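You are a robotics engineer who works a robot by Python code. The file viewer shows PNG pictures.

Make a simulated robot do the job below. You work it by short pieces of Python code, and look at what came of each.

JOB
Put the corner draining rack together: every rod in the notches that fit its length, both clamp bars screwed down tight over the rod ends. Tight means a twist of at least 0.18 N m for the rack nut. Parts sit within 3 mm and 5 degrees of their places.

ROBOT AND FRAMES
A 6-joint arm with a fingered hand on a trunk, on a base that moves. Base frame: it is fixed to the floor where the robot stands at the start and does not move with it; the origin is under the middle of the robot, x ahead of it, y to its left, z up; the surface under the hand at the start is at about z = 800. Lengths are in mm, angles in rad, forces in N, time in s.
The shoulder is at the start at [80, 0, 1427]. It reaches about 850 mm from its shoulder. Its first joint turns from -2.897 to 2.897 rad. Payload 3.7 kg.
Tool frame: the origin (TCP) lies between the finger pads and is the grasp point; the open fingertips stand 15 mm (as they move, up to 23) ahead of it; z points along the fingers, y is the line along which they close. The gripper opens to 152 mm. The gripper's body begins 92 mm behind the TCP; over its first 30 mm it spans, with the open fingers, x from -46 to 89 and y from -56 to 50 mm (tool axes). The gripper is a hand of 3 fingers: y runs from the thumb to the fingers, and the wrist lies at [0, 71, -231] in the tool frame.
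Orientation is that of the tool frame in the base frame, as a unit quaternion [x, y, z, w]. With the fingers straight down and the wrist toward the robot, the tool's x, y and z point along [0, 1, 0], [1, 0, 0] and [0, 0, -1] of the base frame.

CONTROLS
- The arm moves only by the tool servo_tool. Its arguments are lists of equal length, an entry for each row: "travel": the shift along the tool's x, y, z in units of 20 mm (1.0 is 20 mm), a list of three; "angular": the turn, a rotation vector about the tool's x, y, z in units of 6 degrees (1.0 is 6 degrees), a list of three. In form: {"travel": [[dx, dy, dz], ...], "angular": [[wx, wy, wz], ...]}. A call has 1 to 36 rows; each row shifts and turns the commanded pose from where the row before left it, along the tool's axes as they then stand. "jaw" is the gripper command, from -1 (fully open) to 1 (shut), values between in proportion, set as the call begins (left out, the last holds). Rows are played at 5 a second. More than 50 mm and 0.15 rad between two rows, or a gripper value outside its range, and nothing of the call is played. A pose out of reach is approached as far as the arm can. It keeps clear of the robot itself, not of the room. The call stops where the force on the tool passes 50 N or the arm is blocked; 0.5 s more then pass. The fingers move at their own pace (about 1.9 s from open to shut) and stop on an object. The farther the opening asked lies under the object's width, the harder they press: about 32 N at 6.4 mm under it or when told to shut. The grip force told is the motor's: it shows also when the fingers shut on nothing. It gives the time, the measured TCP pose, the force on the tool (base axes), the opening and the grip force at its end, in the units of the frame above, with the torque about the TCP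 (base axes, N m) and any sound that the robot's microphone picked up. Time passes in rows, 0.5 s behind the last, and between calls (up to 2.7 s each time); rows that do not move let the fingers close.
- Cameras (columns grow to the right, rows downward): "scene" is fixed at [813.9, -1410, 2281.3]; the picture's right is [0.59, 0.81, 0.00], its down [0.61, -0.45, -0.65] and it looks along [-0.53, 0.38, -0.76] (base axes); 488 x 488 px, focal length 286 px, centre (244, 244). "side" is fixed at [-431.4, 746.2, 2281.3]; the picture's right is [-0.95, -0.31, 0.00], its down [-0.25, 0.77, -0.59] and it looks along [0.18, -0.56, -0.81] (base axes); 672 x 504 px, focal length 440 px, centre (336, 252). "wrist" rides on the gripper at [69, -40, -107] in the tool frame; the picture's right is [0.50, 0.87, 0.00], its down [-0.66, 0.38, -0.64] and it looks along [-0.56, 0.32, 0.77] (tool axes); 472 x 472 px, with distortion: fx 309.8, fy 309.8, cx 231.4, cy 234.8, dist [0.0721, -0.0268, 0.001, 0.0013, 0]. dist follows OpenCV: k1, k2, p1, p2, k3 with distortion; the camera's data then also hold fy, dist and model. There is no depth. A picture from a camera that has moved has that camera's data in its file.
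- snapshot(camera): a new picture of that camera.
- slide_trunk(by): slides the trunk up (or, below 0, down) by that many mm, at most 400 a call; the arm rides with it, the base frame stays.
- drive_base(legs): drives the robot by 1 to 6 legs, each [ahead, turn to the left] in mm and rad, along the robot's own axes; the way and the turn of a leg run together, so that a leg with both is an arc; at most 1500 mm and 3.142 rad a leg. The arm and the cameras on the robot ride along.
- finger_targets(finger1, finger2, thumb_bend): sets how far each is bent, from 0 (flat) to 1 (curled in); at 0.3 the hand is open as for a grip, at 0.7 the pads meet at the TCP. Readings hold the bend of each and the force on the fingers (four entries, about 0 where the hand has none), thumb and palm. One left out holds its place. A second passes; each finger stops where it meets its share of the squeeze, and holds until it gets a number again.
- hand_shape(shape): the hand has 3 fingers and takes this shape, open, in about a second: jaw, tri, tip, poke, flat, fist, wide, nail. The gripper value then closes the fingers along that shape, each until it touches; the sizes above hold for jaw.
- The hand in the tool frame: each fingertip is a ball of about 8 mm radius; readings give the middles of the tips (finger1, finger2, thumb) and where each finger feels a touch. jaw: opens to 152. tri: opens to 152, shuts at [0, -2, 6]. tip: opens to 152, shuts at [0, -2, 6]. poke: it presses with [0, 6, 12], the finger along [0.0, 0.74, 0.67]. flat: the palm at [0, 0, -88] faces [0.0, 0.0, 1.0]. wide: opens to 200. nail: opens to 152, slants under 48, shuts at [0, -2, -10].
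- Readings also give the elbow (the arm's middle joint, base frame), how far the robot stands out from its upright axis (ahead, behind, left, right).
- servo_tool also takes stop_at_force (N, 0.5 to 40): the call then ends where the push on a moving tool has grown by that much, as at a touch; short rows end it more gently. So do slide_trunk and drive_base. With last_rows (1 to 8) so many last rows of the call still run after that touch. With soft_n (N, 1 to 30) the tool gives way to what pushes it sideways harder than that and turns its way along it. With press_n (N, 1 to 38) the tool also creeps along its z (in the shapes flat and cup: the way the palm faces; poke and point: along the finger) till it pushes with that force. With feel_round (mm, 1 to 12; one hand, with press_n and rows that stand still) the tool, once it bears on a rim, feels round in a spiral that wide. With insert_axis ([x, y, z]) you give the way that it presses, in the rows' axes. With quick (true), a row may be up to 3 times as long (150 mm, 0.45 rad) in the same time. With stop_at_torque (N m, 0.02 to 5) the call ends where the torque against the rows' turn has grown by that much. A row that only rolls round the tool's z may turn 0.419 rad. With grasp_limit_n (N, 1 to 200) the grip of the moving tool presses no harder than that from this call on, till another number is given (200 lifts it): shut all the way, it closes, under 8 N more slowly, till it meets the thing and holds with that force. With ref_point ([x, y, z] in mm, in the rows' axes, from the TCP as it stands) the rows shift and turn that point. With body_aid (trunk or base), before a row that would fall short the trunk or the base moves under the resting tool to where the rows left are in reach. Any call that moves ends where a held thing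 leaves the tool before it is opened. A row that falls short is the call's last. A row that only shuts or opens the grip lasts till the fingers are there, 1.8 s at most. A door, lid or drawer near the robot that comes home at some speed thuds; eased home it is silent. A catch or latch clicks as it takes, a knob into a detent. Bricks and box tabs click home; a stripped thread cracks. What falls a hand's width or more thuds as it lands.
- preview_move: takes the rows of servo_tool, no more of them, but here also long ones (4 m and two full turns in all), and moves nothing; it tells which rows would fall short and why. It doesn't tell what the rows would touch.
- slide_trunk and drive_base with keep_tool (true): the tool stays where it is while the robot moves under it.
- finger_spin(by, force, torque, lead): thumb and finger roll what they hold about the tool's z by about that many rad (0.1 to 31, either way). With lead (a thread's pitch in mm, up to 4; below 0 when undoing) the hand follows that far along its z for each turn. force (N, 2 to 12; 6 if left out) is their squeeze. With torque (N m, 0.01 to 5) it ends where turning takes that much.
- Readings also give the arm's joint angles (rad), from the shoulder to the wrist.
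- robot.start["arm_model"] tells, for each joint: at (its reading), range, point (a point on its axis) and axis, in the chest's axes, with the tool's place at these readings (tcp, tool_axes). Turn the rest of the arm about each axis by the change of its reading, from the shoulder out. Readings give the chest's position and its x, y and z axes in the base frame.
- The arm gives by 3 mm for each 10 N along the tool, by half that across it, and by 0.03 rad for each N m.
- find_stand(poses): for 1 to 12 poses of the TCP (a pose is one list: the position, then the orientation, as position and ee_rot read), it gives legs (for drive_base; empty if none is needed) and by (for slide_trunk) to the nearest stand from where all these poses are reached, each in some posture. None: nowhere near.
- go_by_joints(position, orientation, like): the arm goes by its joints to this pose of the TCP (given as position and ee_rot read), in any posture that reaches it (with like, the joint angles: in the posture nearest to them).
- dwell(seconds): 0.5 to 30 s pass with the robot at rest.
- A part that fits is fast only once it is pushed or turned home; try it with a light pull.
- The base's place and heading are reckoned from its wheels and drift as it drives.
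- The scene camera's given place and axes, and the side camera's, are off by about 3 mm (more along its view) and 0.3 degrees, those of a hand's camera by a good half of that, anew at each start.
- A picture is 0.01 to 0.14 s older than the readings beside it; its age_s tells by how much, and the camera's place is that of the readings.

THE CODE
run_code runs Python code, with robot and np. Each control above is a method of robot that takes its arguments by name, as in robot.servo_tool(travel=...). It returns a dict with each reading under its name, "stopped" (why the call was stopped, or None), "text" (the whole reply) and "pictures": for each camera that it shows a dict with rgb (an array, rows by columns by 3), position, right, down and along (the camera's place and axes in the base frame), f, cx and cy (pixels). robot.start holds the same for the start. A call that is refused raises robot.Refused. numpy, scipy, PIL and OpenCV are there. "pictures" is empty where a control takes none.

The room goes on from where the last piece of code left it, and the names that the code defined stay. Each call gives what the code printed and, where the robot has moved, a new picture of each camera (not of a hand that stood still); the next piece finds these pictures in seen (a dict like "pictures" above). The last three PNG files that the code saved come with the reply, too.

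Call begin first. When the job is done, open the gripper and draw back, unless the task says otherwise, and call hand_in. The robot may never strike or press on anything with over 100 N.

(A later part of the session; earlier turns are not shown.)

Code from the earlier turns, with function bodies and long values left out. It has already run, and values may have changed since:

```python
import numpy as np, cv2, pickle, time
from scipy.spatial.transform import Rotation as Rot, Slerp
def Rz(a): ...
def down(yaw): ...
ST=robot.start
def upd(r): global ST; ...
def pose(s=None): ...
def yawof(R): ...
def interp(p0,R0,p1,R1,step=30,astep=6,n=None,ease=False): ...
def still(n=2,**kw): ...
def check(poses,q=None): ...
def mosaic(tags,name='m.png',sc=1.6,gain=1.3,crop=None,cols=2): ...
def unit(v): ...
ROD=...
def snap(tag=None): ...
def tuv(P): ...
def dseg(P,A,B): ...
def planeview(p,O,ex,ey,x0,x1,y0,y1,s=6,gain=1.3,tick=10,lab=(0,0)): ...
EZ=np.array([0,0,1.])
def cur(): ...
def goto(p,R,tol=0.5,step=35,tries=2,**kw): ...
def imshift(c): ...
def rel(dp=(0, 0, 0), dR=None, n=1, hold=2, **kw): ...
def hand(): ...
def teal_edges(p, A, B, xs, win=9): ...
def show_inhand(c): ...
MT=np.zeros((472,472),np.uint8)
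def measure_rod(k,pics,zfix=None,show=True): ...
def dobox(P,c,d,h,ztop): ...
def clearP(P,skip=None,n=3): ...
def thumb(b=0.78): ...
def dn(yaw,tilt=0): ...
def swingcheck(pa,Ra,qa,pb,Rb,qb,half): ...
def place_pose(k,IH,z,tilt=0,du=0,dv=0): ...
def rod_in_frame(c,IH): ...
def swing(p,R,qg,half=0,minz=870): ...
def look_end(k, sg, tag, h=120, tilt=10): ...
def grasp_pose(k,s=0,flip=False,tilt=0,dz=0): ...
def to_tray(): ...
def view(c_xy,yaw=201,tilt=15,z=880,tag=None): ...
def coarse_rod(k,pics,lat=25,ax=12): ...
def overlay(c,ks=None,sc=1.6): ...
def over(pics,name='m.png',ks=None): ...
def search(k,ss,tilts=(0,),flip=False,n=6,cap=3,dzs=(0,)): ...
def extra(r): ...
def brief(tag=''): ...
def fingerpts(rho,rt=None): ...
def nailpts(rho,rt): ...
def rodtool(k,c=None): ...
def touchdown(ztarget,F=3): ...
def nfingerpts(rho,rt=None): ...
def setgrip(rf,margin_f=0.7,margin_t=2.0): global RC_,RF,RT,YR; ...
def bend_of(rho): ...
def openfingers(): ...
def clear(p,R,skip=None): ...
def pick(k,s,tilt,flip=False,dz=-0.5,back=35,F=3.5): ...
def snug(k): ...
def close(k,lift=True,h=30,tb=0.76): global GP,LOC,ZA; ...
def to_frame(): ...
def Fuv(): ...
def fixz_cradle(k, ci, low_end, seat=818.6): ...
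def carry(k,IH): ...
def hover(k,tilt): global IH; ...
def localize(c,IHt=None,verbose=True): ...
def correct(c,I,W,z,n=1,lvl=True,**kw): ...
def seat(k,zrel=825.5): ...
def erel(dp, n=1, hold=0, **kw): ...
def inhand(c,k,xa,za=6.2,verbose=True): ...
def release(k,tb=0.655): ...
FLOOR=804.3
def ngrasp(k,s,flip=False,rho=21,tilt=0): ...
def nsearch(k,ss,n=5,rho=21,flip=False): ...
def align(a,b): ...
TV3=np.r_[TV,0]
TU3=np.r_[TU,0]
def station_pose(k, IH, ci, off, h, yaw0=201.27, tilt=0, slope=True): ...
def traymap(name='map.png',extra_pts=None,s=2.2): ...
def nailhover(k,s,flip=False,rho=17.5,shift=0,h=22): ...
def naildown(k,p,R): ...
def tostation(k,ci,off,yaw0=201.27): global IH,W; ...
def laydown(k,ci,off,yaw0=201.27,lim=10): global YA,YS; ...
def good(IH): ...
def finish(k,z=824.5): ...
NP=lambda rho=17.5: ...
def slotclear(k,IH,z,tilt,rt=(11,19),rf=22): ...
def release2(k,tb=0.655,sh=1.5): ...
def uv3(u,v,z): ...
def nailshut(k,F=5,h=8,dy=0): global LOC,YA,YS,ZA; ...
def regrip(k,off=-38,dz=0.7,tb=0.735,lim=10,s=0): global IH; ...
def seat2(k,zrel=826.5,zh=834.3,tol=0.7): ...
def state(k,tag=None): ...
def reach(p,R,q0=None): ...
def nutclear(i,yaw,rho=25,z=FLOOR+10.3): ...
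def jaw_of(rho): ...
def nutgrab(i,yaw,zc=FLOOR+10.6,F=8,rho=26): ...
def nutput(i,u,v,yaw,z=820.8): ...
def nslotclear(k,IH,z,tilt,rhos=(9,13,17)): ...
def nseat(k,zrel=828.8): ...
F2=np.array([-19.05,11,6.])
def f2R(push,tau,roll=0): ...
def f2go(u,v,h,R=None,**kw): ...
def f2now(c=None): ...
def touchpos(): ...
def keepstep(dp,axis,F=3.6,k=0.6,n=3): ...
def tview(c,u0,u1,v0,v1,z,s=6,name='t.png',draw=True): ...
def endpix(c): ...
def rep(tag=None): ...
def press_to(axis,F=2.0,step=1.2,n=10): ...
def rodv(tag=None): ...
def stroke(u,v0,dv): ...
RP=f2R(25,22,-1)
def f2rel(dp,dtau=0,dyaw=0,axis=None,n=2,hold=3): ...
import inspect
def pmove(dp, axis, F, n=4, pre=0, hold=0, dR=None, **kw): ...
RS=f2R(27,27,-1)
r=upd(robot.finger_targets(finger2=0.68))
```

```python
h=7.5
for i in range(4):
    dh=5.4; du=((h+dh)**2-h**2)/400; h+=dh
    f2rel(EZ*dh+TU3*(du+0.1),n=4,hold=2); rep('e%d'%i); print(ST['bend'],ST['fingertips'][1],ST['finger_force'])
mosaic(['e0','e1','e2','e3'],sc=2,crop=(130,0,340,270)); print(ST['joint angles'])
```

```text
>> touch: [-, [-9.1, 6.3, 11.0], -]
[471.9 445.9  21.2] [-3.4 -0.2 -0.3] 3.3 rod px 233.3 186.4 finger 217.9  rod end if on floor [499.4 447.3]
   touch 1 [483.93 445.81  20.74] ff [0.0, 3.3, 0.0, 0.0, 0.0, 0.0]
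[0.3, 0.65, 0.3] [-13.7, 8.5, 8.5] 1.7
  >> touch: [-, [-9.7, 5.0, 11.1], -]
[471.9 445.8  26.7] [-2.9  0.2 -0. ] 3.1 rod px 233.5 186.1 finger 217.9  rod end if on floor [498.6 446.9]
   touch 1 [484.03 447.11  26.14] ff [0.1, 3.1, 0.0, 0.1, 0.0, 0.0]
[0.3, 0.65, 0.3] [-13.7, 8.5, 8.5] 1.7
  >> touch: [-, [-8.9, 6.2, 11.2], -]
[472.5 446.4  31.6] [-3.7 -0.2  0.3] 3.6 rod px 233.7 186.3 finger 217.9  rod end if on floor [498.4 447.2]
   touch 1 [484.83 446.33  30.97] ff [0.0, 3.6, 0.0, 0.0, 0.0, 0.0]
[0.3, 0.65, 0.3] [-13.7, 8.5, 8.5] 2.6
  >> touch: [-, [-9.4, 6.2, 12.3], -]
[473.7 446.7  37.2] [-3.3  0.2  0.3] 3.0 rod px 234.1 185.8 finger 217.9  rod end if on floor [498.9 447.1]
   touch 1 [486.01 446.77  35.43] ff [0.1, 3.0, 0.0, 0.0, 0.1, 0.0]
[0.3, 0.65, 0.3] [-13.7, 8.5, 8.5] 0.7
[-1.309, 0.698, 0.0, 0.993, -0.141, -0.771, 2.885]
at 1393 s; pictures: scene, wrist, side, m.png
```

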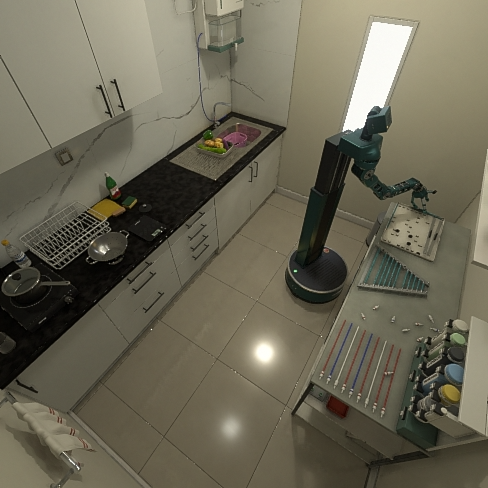

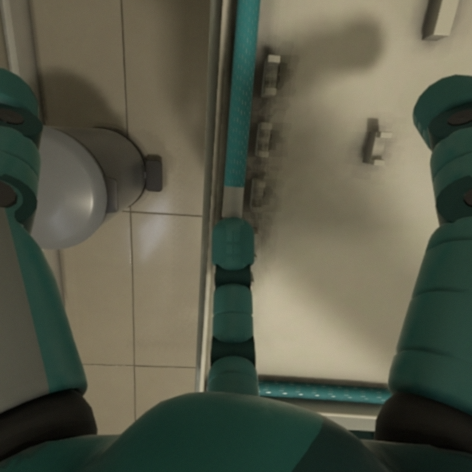

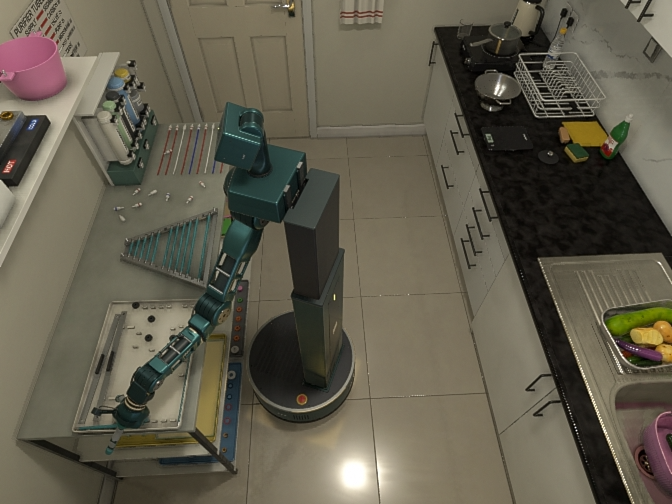

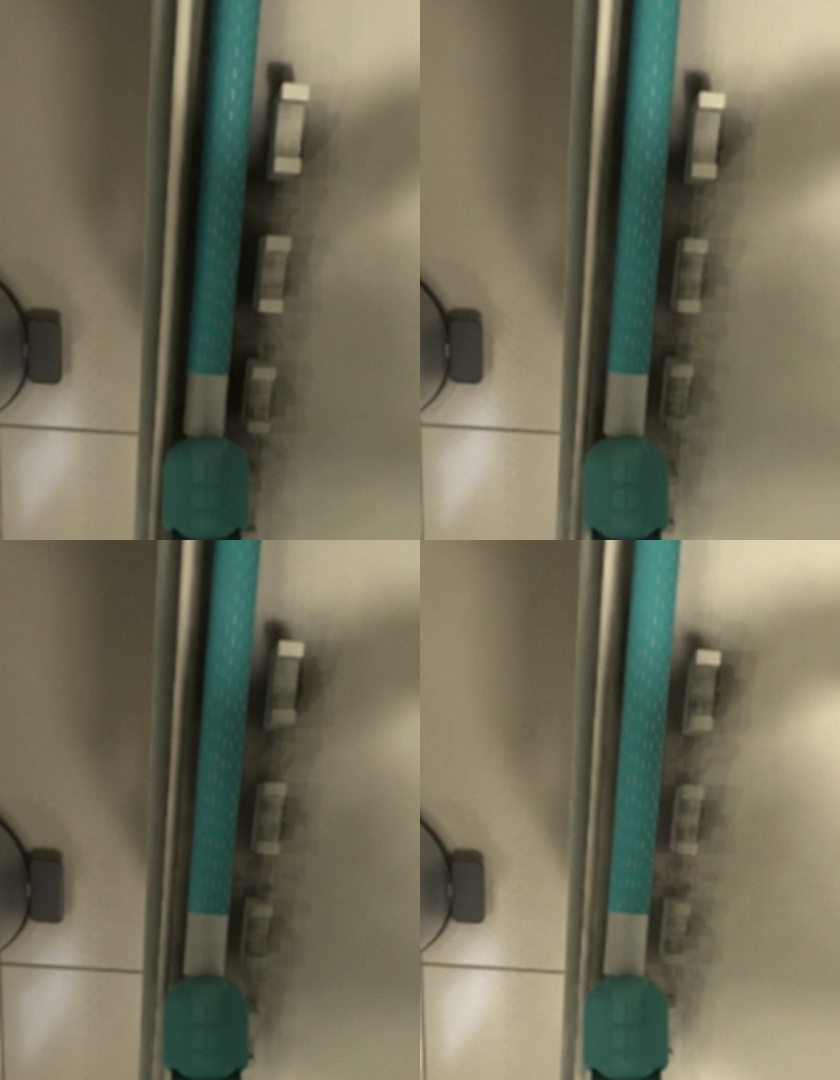

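```python
def swingabout(piv,deg,dp=(0,0,0),n=4,hold=2):
    p,R=pose(); dR=Rot.from_rotvec(EZ*np.radians(deg)).as_matrix()
    return rel(piv+dR@(p-piv)-p+np.array(dp,float),dR,n=n,hold=hold)
piv=uv3(683.5,446.7,FLOOR+5)
for i in range(4):
    swingabout(piv,2.85,TU3*0.05); c=rep('e%d'%i); print(ST['bend'],ST['fingertips'][1],ST['joint angles'])
mosaic(['e0','e1','e2','e3'],sc=1.3)
```

```text
>> touch: [-, [-9.5, 6.0, 12.2], -]
[473.7 435.6  37.5] [-3.  -0.3  0.4] 3.0 rod px 233.9 185.4 finger 217.4  rod end if on floor [499.1 437.5]
   touch 1 [486.02 436.59  35.75] ff [0.0, 3.0, 0.1, 0.0, 0.1, 0.0]
[0.3, 0.65, 0.3] [-13.7, 8.5, 8.5] [-1.285, 0.658, 0.0, 1.073, -0.047, -0.803, 2.772]
  >> touch: [-, [-10.6, 5.9, 11.9], -]
[475.  425.1  37.4] [-4.1 -0.4  0.3] 4.1 rod px 233.3 185.7 finger 216.8  rod end if on floor [500.  428.5]
   touch 1 [486.16 427.08  35.61] ff [0.1, 4.1, 0.0, 0.1, 0.1, 0.0]
[0.3, 0.64, 0.3] [-14.5, 7.6, 8.9] [-1.258, 0.621, 0.0, 1.14, 0.03, -0.831, 2.676]
  >> touch: [-, [-8.1, 4.4, 12.6], -]
[476.2 415.2  37.7] [-3.8 -0.3  0.4] 3.6 rod px 233.5 184.1 finger 215.9  rod end if on floor [501.8 420. ]
   touch 1 [490.16 418.53  36.32] ff [0.1, 3.6, 0.0, 0.1, 0.0, 0.0]
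[0.3, 0.65, 0.3] [-13.2, 7.8, 8.3] [-1.23, 0.595, 0.0, 1.192, 0.117, -0.864, 2.573]
  >> touch: [-, [-8.1, 5.5, 12.7], -]
[478.1 405.7  37.2] [-3.2 -1.   0.5] 3.1 rod px 233.7 184.2 finger 216.1  rod end if on floor [503.6 411.4]
   touch 1 [491.65 408.58  35.59] ff [0.1, 3.1, 0.0, 0.0, 0.0, 0.0]
[0.3, 0.65, 0.3] [-13.2, 7.8, 8.3] [-1.204, 0.574, 0.0, 1.227, 0.183, -0.89, 2.487]
at 1398 s; pictures: scene, wrist, side, m.png
```

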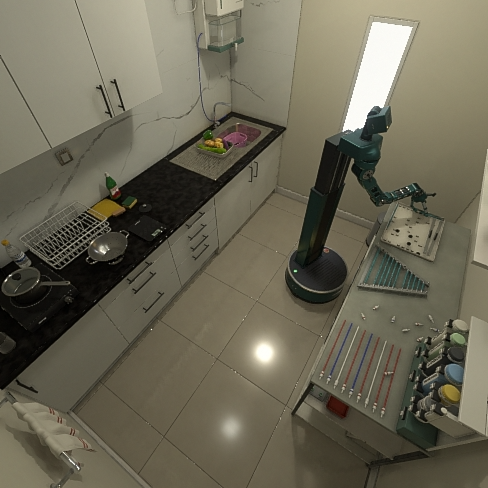

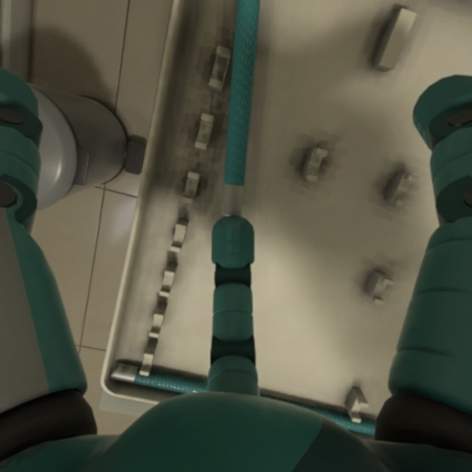

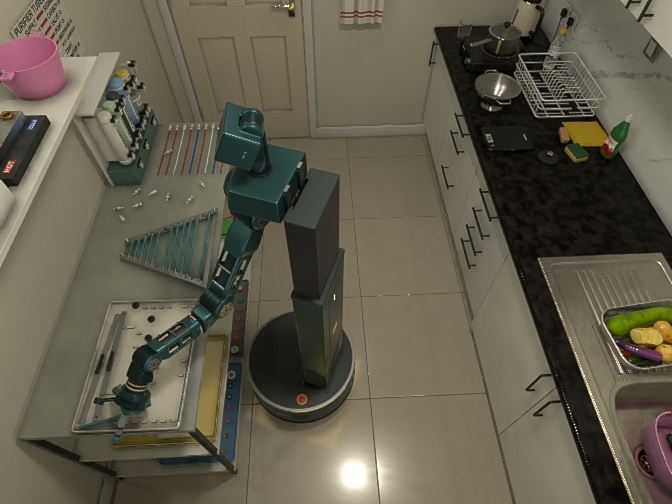

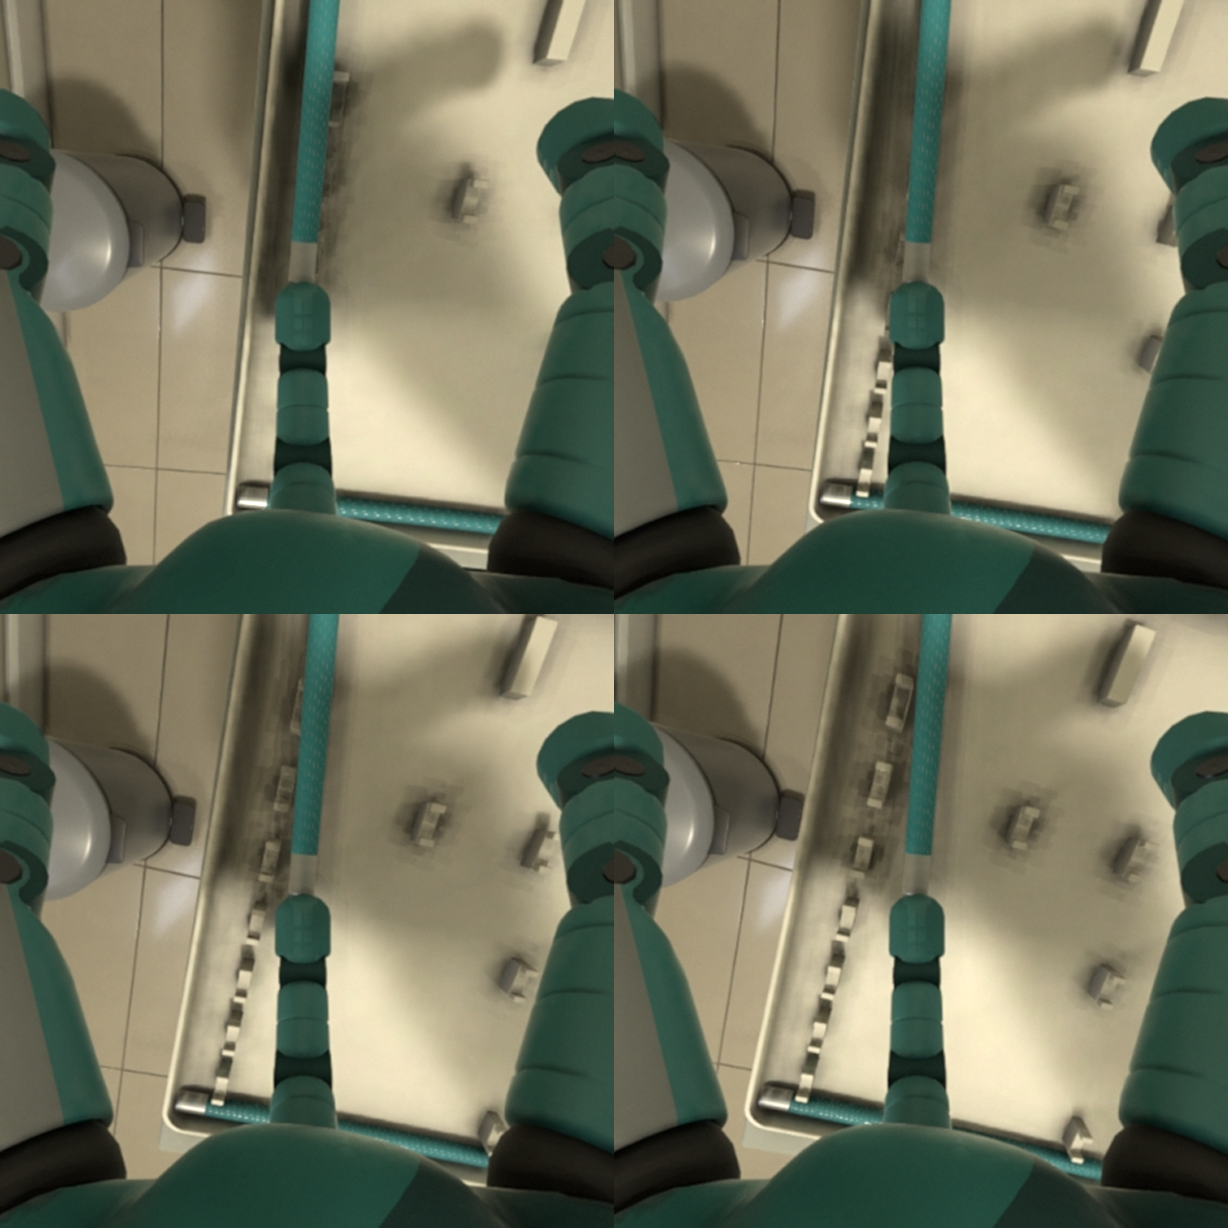

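```python
swingabout(piv,0.7); rep()
d=unit(TU3+0.21*TV3); h=29
for i in range(5):
    dh=5.6; du=(h**2-(h-dh)**2)/400; h-=dh
    f2rel(-EZ*dh-d*(du+0.1),n=4,hold=2); rep('e%d'%min(i,3)); print(ST['bend'],ST['fingertips'][1])
r=upd(robot.finger_targets(finger2=0.6)); erel(-d*2+EZ*2); erel((0,0,40),n=3,hold=1); c=snap('e3')
mosaic(['e0','e1','e2','e3'],sc=1.3)
```

```text
>> touch: [-, [-7.8, 5.3, 11.2], -]
[478.7 402.2  36.6] [-3.6 -0.4  0. ] 3.6 rod px 233.6 184.3 finger 216.1  rod end if on floor [504.1 408.5]
   touch 1 [492.   405.28  36.46] ff [0.0, 3.6, 0.0, 0.1, 0.0, 0.1]
  >> touch: [-, [-8.2, 4.9, 10.7], -]
[478.1 402.3  31. ] [-3.4 -0.4 -0.3] 2.9 rod px 233.7 184.2 finger 216.4  rod end if on floor [504.4 408.9]
   touch 1 [490.94 405.81  31.34] ff [0.2, 2.9, 0.1, 0.0, 0.1, 0.0]
[0.3, 0.65, 0.3] [-13.2, 7.8, 8.3]
  >> touch: [-, [-7.7, 4.5, 10.7], -]
[477.9 402.1  27. ] [-3.3 -0.7  0.2] 3.3 rod px 233.6 184.4 finger 216.4  rod end if on floor [504.7 409.1]
   touch 1 [491.29 405.87  27.52] ff [0.0, 3.3, 0.0, 0.0, 0.0, 0.0]
[0.3, 0.65, 0.3] [-14.4, 7.9, 8.6]
  >> touch: [-, [-8.3, 4.6, 12.1], -]
[477.1 401.9  21.2] [-3.3 -0.4 -0.2] 2.9 rod px 233.7 184.4 finger 216.3  rod end if on floor [504.7 409.2]
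   touch 1 [490.37 405.86  20.18] ff [0.0, 2.9, 0.0, 0.1, 0.0, 0.0]
[0.3, 0.65, 0.3] [-12.6, 7.9, 8.4]
  >> touch: [-, [-9.1, 5.2, 12.3], -]
[477.1 401.4  15.8] [-3.1 -0.5 -0.2] 3.0 rod px 233.8 184.7 finger 216.3  rod end if on floor [505.4 409.1]
   touch 1 [489.6  405.07  14.25] ff [0.1, 3.0, 0.0, 0.1, 0.0, 0.0]
[0.3, 0.65, 0.3] [-13.8, 8.0, 7.9]
  >> touch: [-, [-8.3, 4.9, 11.9], -]
[476.9 401.7   9.6] [-2.9 -0.5 -0.1] 2.7 rod px 233.5 184.7 finger 216.1  rod end if on floor [506.1 409.9]
   touch 1 [490.1  405.35   8.76] ff [0.0, 2.7, 0.0, 0.0, 0.0, 0.0]
[0.3, 0.65, 0.3] [-12.3, 8.8, 7.0]
  >> touch: [-, [-25.1, 8.0, 18.3], -]
at 1409 s; pictures: scene, wrist, side, m.png
```

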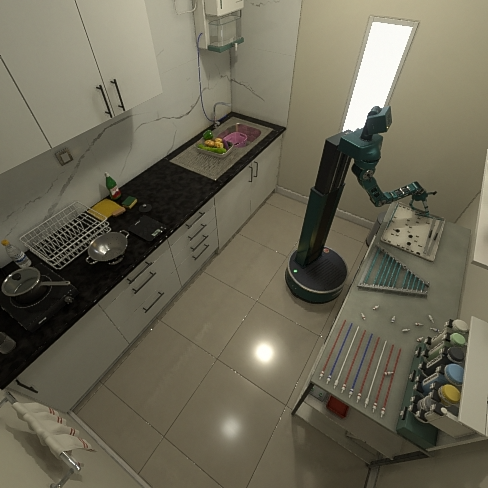

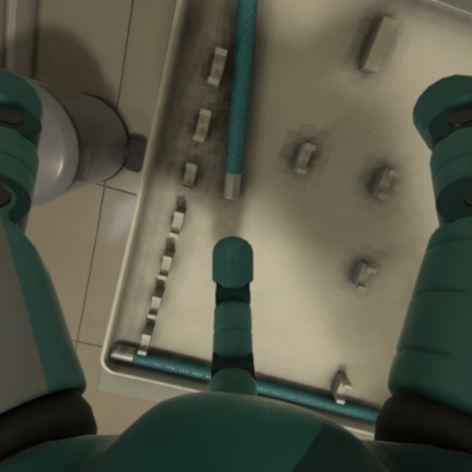

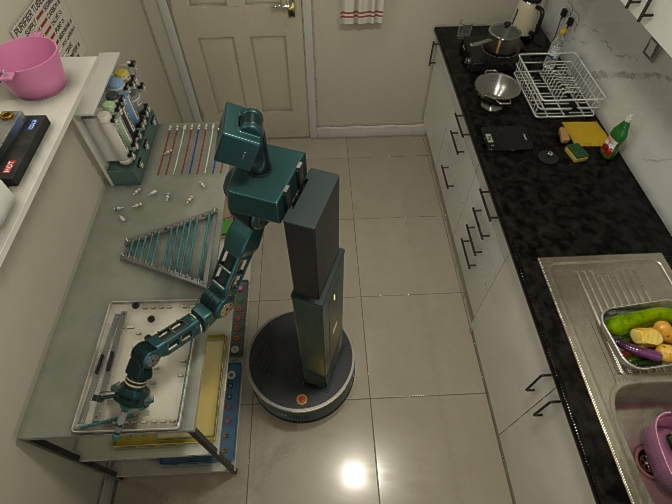

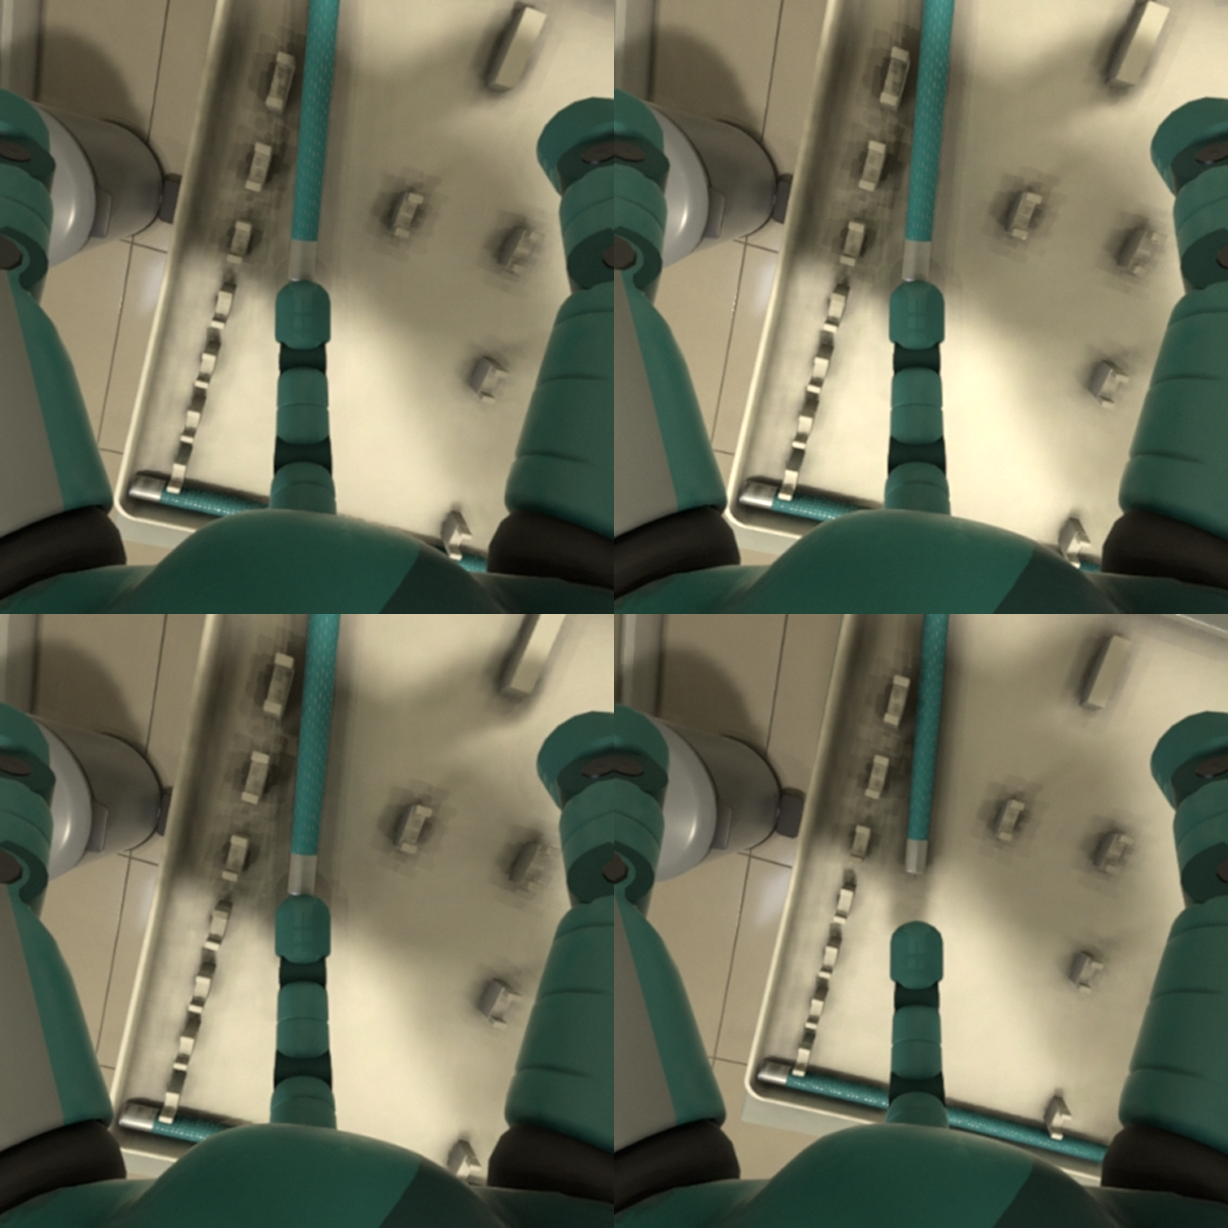

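```python
still(1,grasp_limit_n=20); upd(robot.finger_targets(finger2=0.63))
A=uv3(490.3,405.6,FLOOR+5); B=uv3(685,447,FLOOR+5); e=unit(B-A); ROD[7]=np.array([A+16*e,A+184*e])
c1=snap('a'); c1['mask']=MT
RD=f2R(33.3,15,0); print(reach(uv3(510,410,FLOOR+18)-RD@F2,RD),reach(uv3(400,386,FLOOR+18)-RD@F2,RD))
f2go(500,407,45,RD); c2=snap('b'); c2['mask']=MT
measure_rod(7,[c1,c2]); over([c1,c2])
```

```text
(0.0, array([-1.14,  0.75,  0.  ,  0.85,  0.29, -0.79,  2.46])) (0.0, array([-1.28,  0.42,  0.  ,  1.46,  0.11, -1.04,  2.7 ]))
rod 7 moved [-0.68  0.14  0.   -0.5  -1.79 -0.  ] uv [505.36 409.31 669.16 442.38] n [(10, [0]), (9, [])] rms 0.04
at 1412 s; pictures: scene, wrist, side, m.png
```

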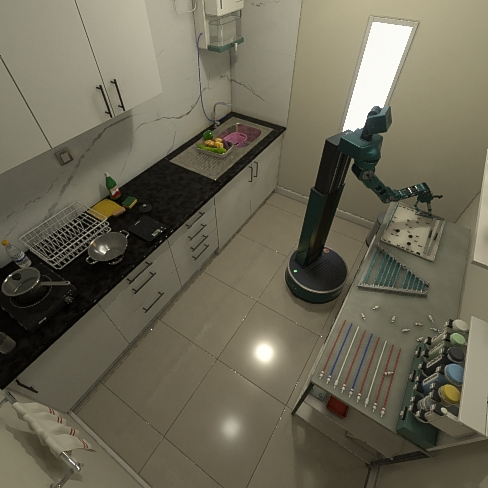

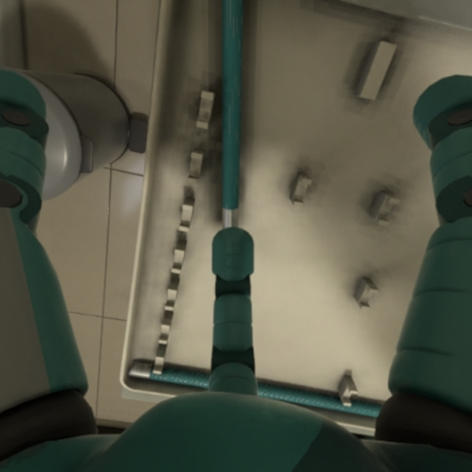

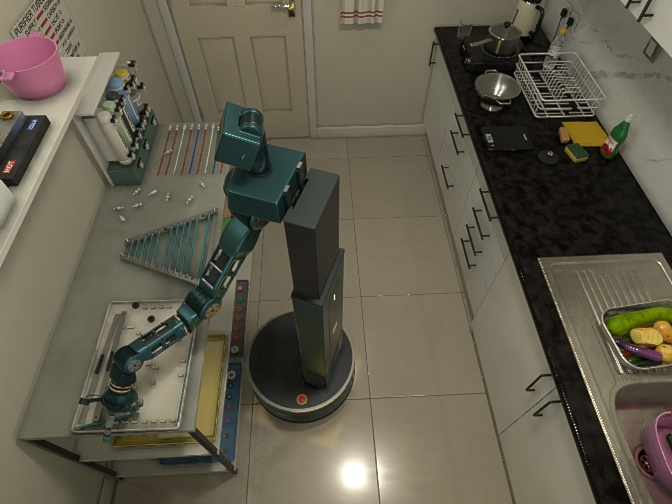

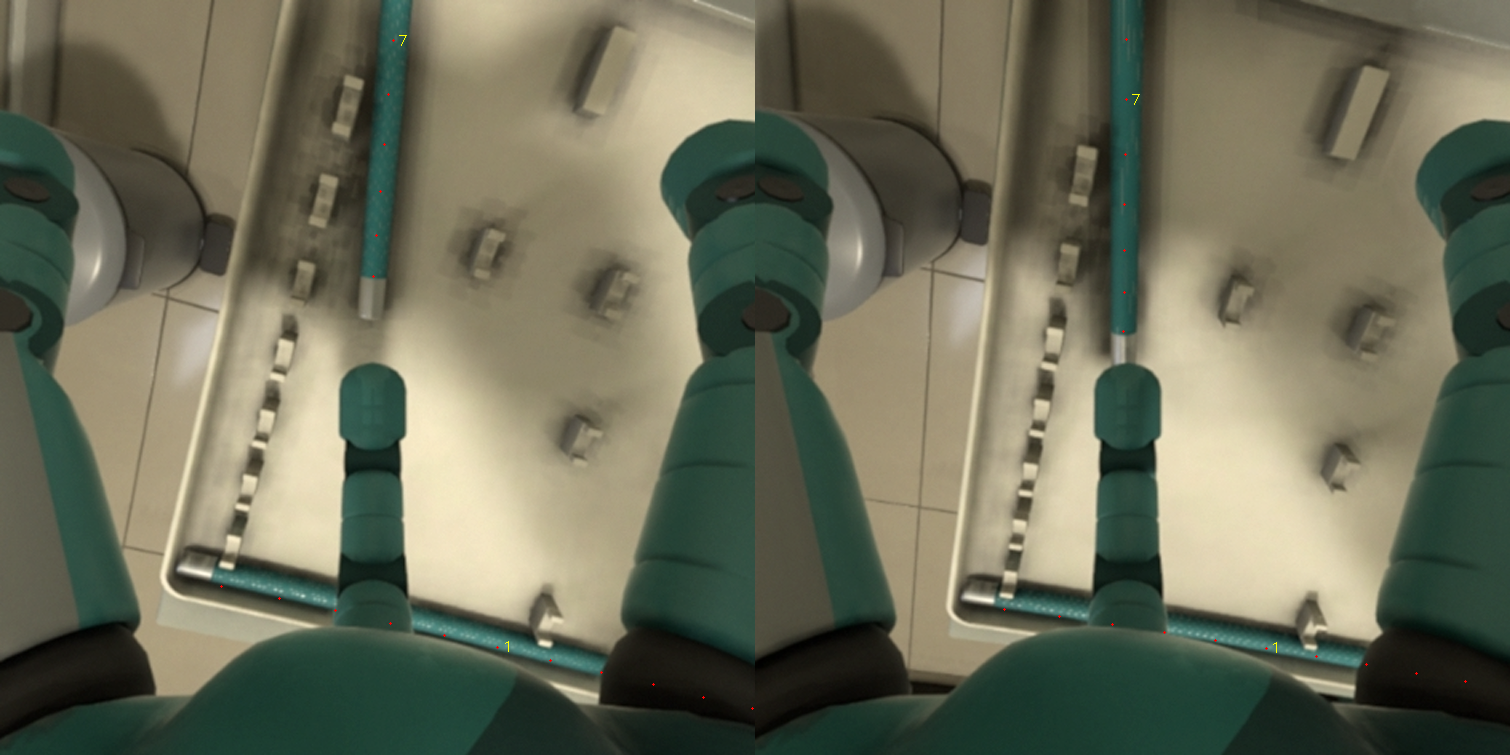

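```python
A,B=ROD[7]; e=unit(B-A); P=A+e*8; u,v=tuv(P)
f2go(u,v,20,RD,step=8); rep()
pmove((0,0,0),-EZ,2,n=1,hold=5); rep('a')
pmove(-e*20,-EZ,2,n=8,hold=1); rep('b')
mosaic(['a','b'],sc=1.5)
```

```text
[513.  410.6  20.2] [ 0.1  0.2 -0. ] 0.1 rod px 230.3 316.9 finger 209.5  rod end if on floor [459.2 400. ]
  >> touch: [-, [-17.0, 11.4, 16.6], -]
[512.8 411.6  18.7] [ 0.  -0.1  1.3] 4.7 rod px 235.5 144.8 finger 209.7  rod end if on floor [559.3 420.8]
   touch 1 [517.26 411.13   8.83] ff [0.1, 4.7, 0.1, 0.0, 0.0, 0.0]
  >> touch: [-, [-12.8, 7.9, 16.0], -]
[492.6 408.2  18.2] [ 0.  -0.1  1.3] 2.2 rod px 232.7 213.7 finger 209.4  rod end if on floor [505.7 411.1]
   touch 1 [501.72 409.68  10.31] ff [0.0, 2.2, 0.1, 0.1, 0.0, 0.0]
at 1419 s; pictures: scene, wrist, side, m.png
```

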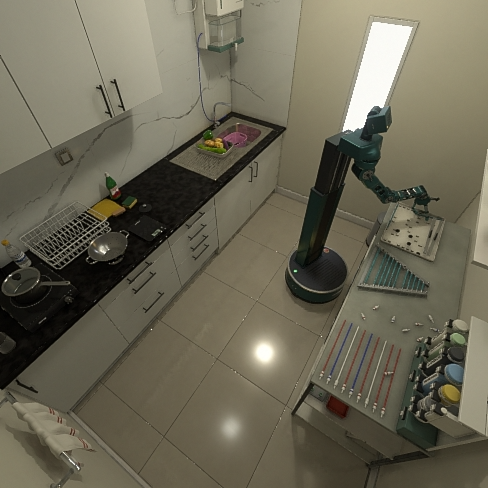

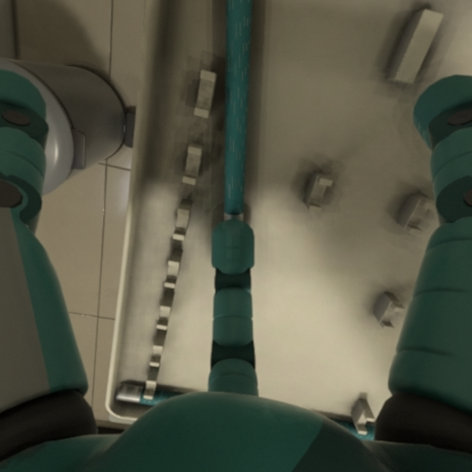

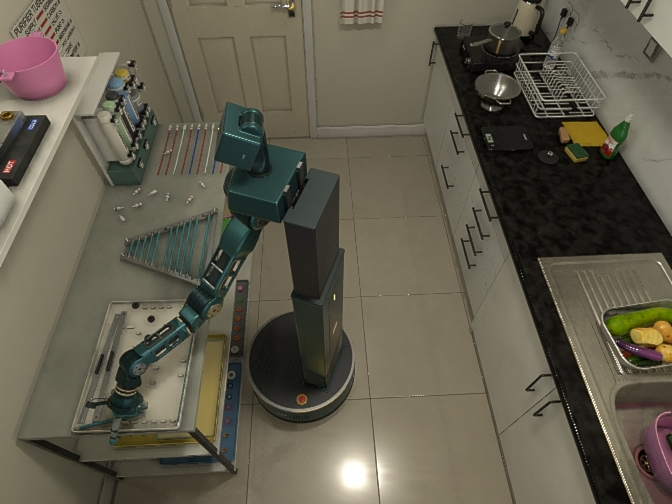

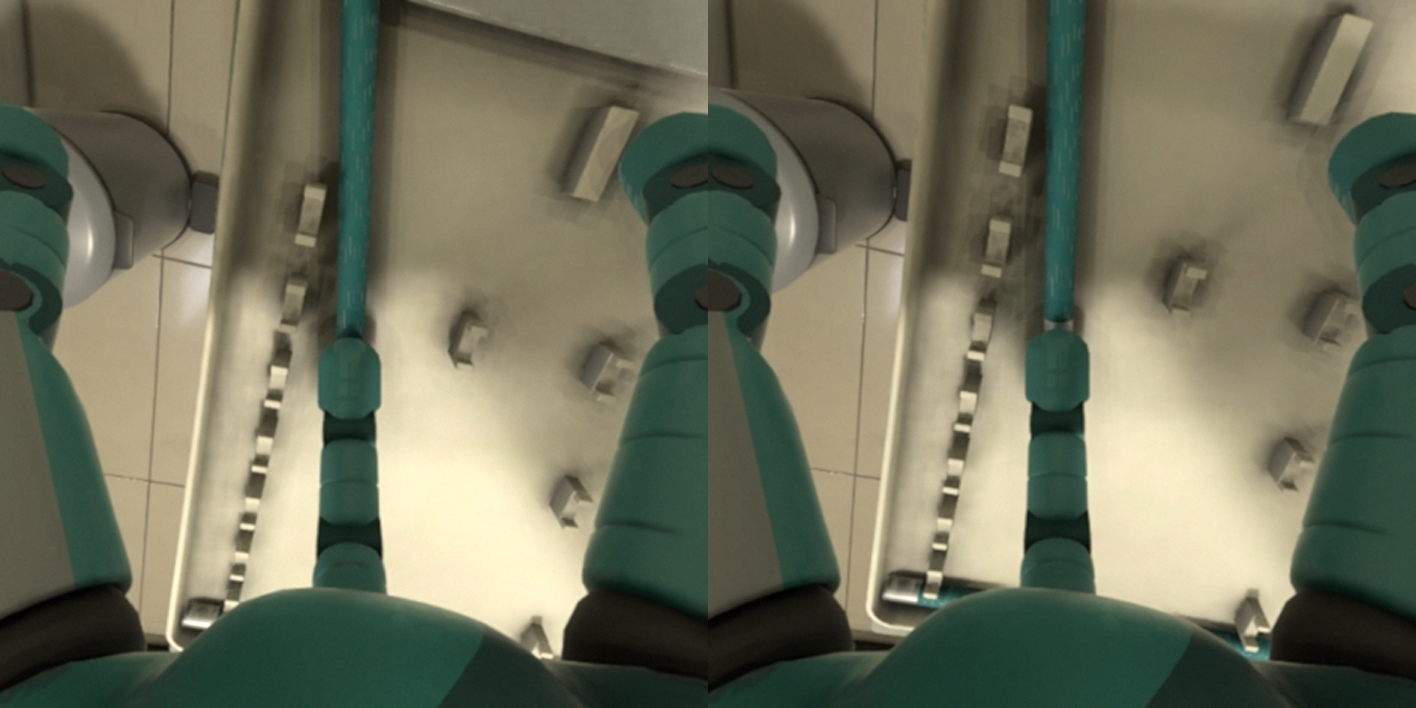

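```python
erel((0,0,30),n=2,hold=0); upd(robot.hand_shape(shape='tip')); still(3,jaw=-1)
RV=f2R(30,30,0); SV=[]
for i,(u,v) in enumerate([(590,400),(590,240),(590,70),(440,70),(440,240),(440,390)]):
    p=uv3(u,v,915); print(reach(p,RV))
    goto(p,RV,tries=1); c=snap('v%d'%i); c['mask']=MT; SV.append(c); print(tuv(c['position']),c['position'][2])
mosaic(['v%d'%i for i in range(6)],sc=1.2,cols=3)
```

```text
(222.1, array([-1.23,  0.79,  0.  ,  1.15, -0.64, -1.18,  3.  ]))
Traceback (most recent call last):
  File "code186", line 5, in <module>
    goto(p,RV,tries=1); c=snap('v%d'%i); c['mask']=MT; SV.append(c); print(tuv(c['position']),c['position'][2])
    ~~~~^^^^^^^^^^^^^^
  File "code28", line 20, in goto
    if w>1.0 or dq>0.6: raise Exception('path bad %s %s %s'%(w,dq,q))
                        ^^^^^^^^^^^^^^^^^^^^^^^^^^^^^^^^^^^^^^^^^^^^^
Exception: path bad 222.08674628533223 0.16863089577820495 [-1.23  0.79  0.    1.15 -0.64 -1.18  3.  ]
at 1421 s; pictures: scene, wrist, side
```

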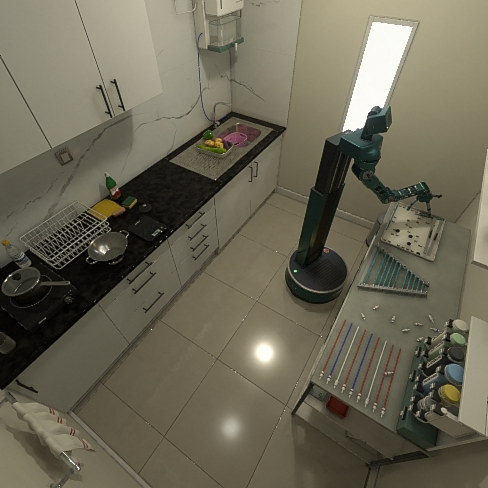

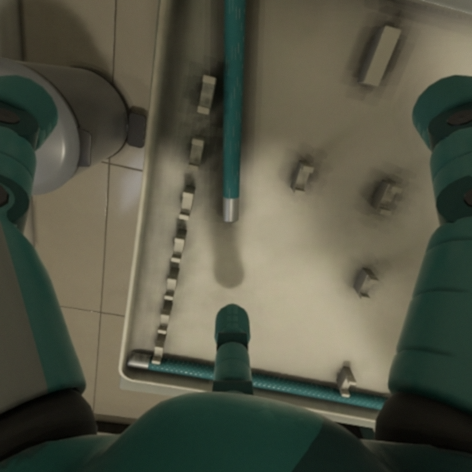

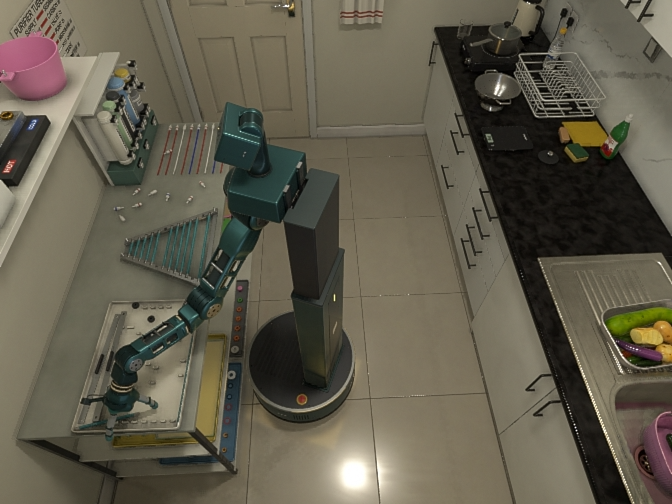

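```python
def okpath(p,R):
    p0,R0=cur(); w,dq,mm,q=check(interp(p0,R0,np.array(p,float),R,35,7)); return w<0.5 and dq<0.4 and abs(q[6])<2.9 and abs(q[5])>0.25 and abs(q[5])<1.9
SV=[]
for i,(u,v) in enumerate([(570,400),(580,240),(580,70),(440,70),(440,240),(440,390)]):
    p=uv3(u,v,905)
    for push,tau in ((45,22),(55,22),(60,20),(50,15),(65,15)):
        RV=f2R(push,tau,0)
        if okpath(p,RV): break
    else: print('none',i); continue
    goto(p,RV,tries=1); c=snap('v%d'%i); c['mask']=MT; SV.append(c); print(push,tau,tuv(c['position']),c['position'][2],np.round(ST['joint angles'],2))
mosaic(['v%d'%i for i in range(6)],sc=1.2,cols=3)
```

```text
none 0
none 1
none 2
none 3
none 4
none 5
Traceback (most recent call last):
  File "code187", line 11, in <module>
    mosaic(['v%d'%i for i in range(6)],sc=1.2,cols=3)
    ~~~~~~^^^^^^^^^^^^^^^^^^^^^^^^^^^^^^^^^^^^^^^^^^^
  File "code10", line 6, in mosaic
    ims=[save(SH[t]['rgb'],None,sc,crop,gain) for t in tags]
              ~~^^^
KeyError: 'v0'
at 1421 s; pictures: none, as the robot has not moved
```

```python
print(ST['joint angles'],pose()[0],yawof(pose()[1]))
for push,tau in ((33,15),(45,22),(55,22),(60,20)):
    RV=f2R(push,tau,0); p=uv3(500,400,905); p0,R0=cur()
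    print(push,tau,yawof(RV),check(interp(p0,R0,p,RV,35,7)),reach(p,RV))
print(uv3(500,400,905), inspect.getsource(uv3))
```

```text
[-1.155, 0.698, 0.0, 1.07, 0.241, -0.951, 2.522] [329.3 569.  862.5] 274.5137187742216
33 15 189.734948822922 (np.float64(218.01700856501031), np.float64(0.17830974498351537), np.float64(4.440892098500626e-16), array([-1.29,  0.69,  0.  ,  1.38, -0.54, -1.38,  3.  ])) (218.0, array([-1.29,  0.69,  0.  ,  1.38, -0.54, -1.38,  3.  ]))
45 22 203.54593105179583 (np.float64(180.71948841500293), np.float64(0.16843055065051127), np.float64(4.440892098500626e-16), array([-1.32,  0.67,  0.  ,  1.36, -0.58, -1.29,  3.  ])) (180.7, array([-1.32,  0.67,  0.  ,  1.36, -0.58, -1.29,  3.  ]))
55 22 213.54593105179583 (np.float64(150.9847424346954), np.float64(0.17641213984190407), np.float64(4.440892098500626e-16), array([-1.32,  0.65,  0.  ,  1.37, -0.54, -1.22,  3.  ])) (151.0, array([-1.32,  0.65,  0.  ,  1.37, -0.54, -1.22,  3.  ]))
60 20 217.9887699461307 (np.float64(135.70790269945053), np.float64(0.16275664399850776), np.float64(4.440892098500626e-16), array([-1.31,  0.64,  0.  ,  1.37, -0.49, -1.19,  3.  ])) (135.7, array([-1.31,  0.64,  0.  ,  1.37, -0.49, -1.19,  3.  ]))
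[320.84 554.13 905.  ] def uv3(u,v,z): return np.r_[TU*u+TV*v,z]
at 1421 s; pictures: none, as the robot has not moved
```

```python
import dis,types
def gl(code):
    s={i.argval for i in dis.get_instructions(code) if i.opname=='LOAD_GLOBAL'}
    for k in code.co_consts:
        if isinstance(k,types.CodeType): s|=gl(k)
    return s
USED={}
for n_,f_ in list(globals().items()):
    if isinstance(f_,types.FunctionType) and f_.__globals__ is globals():
        for g_ in gl(f_.__code__):
            if g_ in globals() and not callable(globals()[g_]) and not isinstance(globals()[g_],types.ModuleType): USED.setdefault(g_,[]).append(n_)
print({k:v[:3] for k,v in USED.items()})
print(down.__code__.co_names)
```

```text
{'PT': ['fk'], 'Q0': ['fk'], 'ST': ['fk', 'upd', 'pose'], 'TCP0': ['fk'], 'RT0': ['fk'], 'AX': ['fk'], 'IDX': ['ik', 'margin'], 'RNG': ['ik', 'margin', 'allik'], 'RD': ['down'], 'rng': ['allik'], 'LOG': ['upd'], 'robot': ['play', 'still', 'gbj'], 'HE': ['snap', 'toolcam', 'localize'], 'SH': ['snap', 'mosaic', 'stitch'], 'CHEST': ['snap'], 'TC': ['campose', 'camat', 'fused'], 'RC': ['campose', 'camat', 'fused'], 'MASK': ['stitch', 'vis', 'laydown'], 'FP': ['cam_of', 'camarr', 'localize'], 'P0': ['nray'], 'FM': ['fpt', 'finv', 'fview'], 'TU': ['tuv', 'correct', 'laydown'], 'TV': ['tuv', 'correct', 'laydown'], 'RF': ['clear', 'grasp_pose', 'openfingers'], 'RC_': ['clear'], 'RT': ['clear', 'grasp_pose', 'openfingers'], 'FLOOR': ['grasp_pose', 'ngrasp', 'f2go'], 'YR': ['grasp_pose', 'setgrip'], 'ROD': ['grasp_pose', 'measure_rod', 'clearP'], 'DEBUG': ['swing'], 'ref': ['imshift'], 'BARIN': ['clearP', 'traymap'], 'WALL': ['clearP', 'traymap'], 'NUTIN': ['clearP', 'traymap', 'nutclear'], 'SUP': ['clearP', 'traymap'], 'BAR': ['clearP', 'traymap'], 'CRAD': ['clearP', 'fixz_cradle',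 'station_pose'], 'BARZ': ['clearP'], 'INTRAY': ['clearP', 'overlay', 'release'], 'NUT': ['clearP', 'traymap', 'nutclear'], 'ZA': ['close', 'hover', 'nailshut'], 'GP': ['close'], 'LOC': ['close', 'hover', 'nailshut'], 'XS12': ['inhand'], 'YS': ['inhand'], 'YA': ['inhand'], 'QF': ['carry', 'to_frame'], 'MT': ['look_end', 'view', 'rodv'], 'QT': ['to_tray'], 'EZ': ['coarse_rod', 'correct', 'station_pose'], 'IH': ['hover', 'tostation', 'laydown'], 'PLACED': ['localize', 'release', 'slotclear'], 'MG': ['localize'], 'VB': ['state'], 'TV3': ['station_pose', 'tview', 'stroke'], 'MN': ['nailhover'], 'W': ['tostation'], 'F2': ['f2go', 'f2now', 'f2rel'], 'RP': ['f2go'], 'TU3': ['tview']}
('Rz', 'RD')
at 1421 s; pictures: none, as the robot has not moved
```

```python
RD=np.array([[0,1,0],[1,0,0],[0,0,-1.]]).T
print(yawof(down(200)),down(0), np.abs(f2R(26.8,22,-1)-RP).max(), np.abs(f2R(27,27,-1)-RS).max())
assert np.abs(f2R(27,27,-1)-RS).max()<1e-6
SV=[]
for i,(u,v) in enumerate([(570,400),(580,240),(580,70),(440,70),(440,240),(440,390)]):
    p=uv3(u,v,905)
    for push,tau in ((35,25),(45,22),(55,22),(60,20),(50,15),(65,15)):
        RV=f2R(push,tau,0)
        if okpath(p,RV): break
    else: print('none',i); continue
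    goto(p,RV,tries=1); c=snap('v%d'%i); c['mask']=MT; SV.append(c); print(push,tau,tuv(c['position']),c['position'][2],np.round(ST['joint angles'],2))
mosaic(['v%d'%i for i in range(6)],sc=1.2,cols=3)
```

```text
199.99999999999997 [[ 0.  1.  0.]
 [ 1.  0.  0.]
 [ 0.  0. -1.]] 0.030923296495934487 0.0
35 25 [598.66 407.37] 1039.0645195117215 [-1.09  0.71  0.    1.13  0.27 -0.89  2.37]
35 25 [607.32 248.06] 1039.200943072814 [-0.8   0.46  0.    1.59  0.48 -1.2   2.16]
35 25 [607.34  78.29] 1038.516219920271 [-0.39  0.36  0.    1.76  0.75 -1.45  1.91]
35 25 [468.31  77.51] 1039.2050610422425 [-0.4  -0.01  0.    2.28  0.74 -1.56  2.02]
35 25 [467.69 248.17] 1038.474362684628 [-0.99  0.14  0.    2.09  0.31 -1.3   2.39]
35 25 [467.22 396.77] 1039.8349456322055 [-1.28  0.42  0.    1.67  0.06 -1.11  2.63]
at 1430 s; pictures: scene, wrist, side, m.png
```

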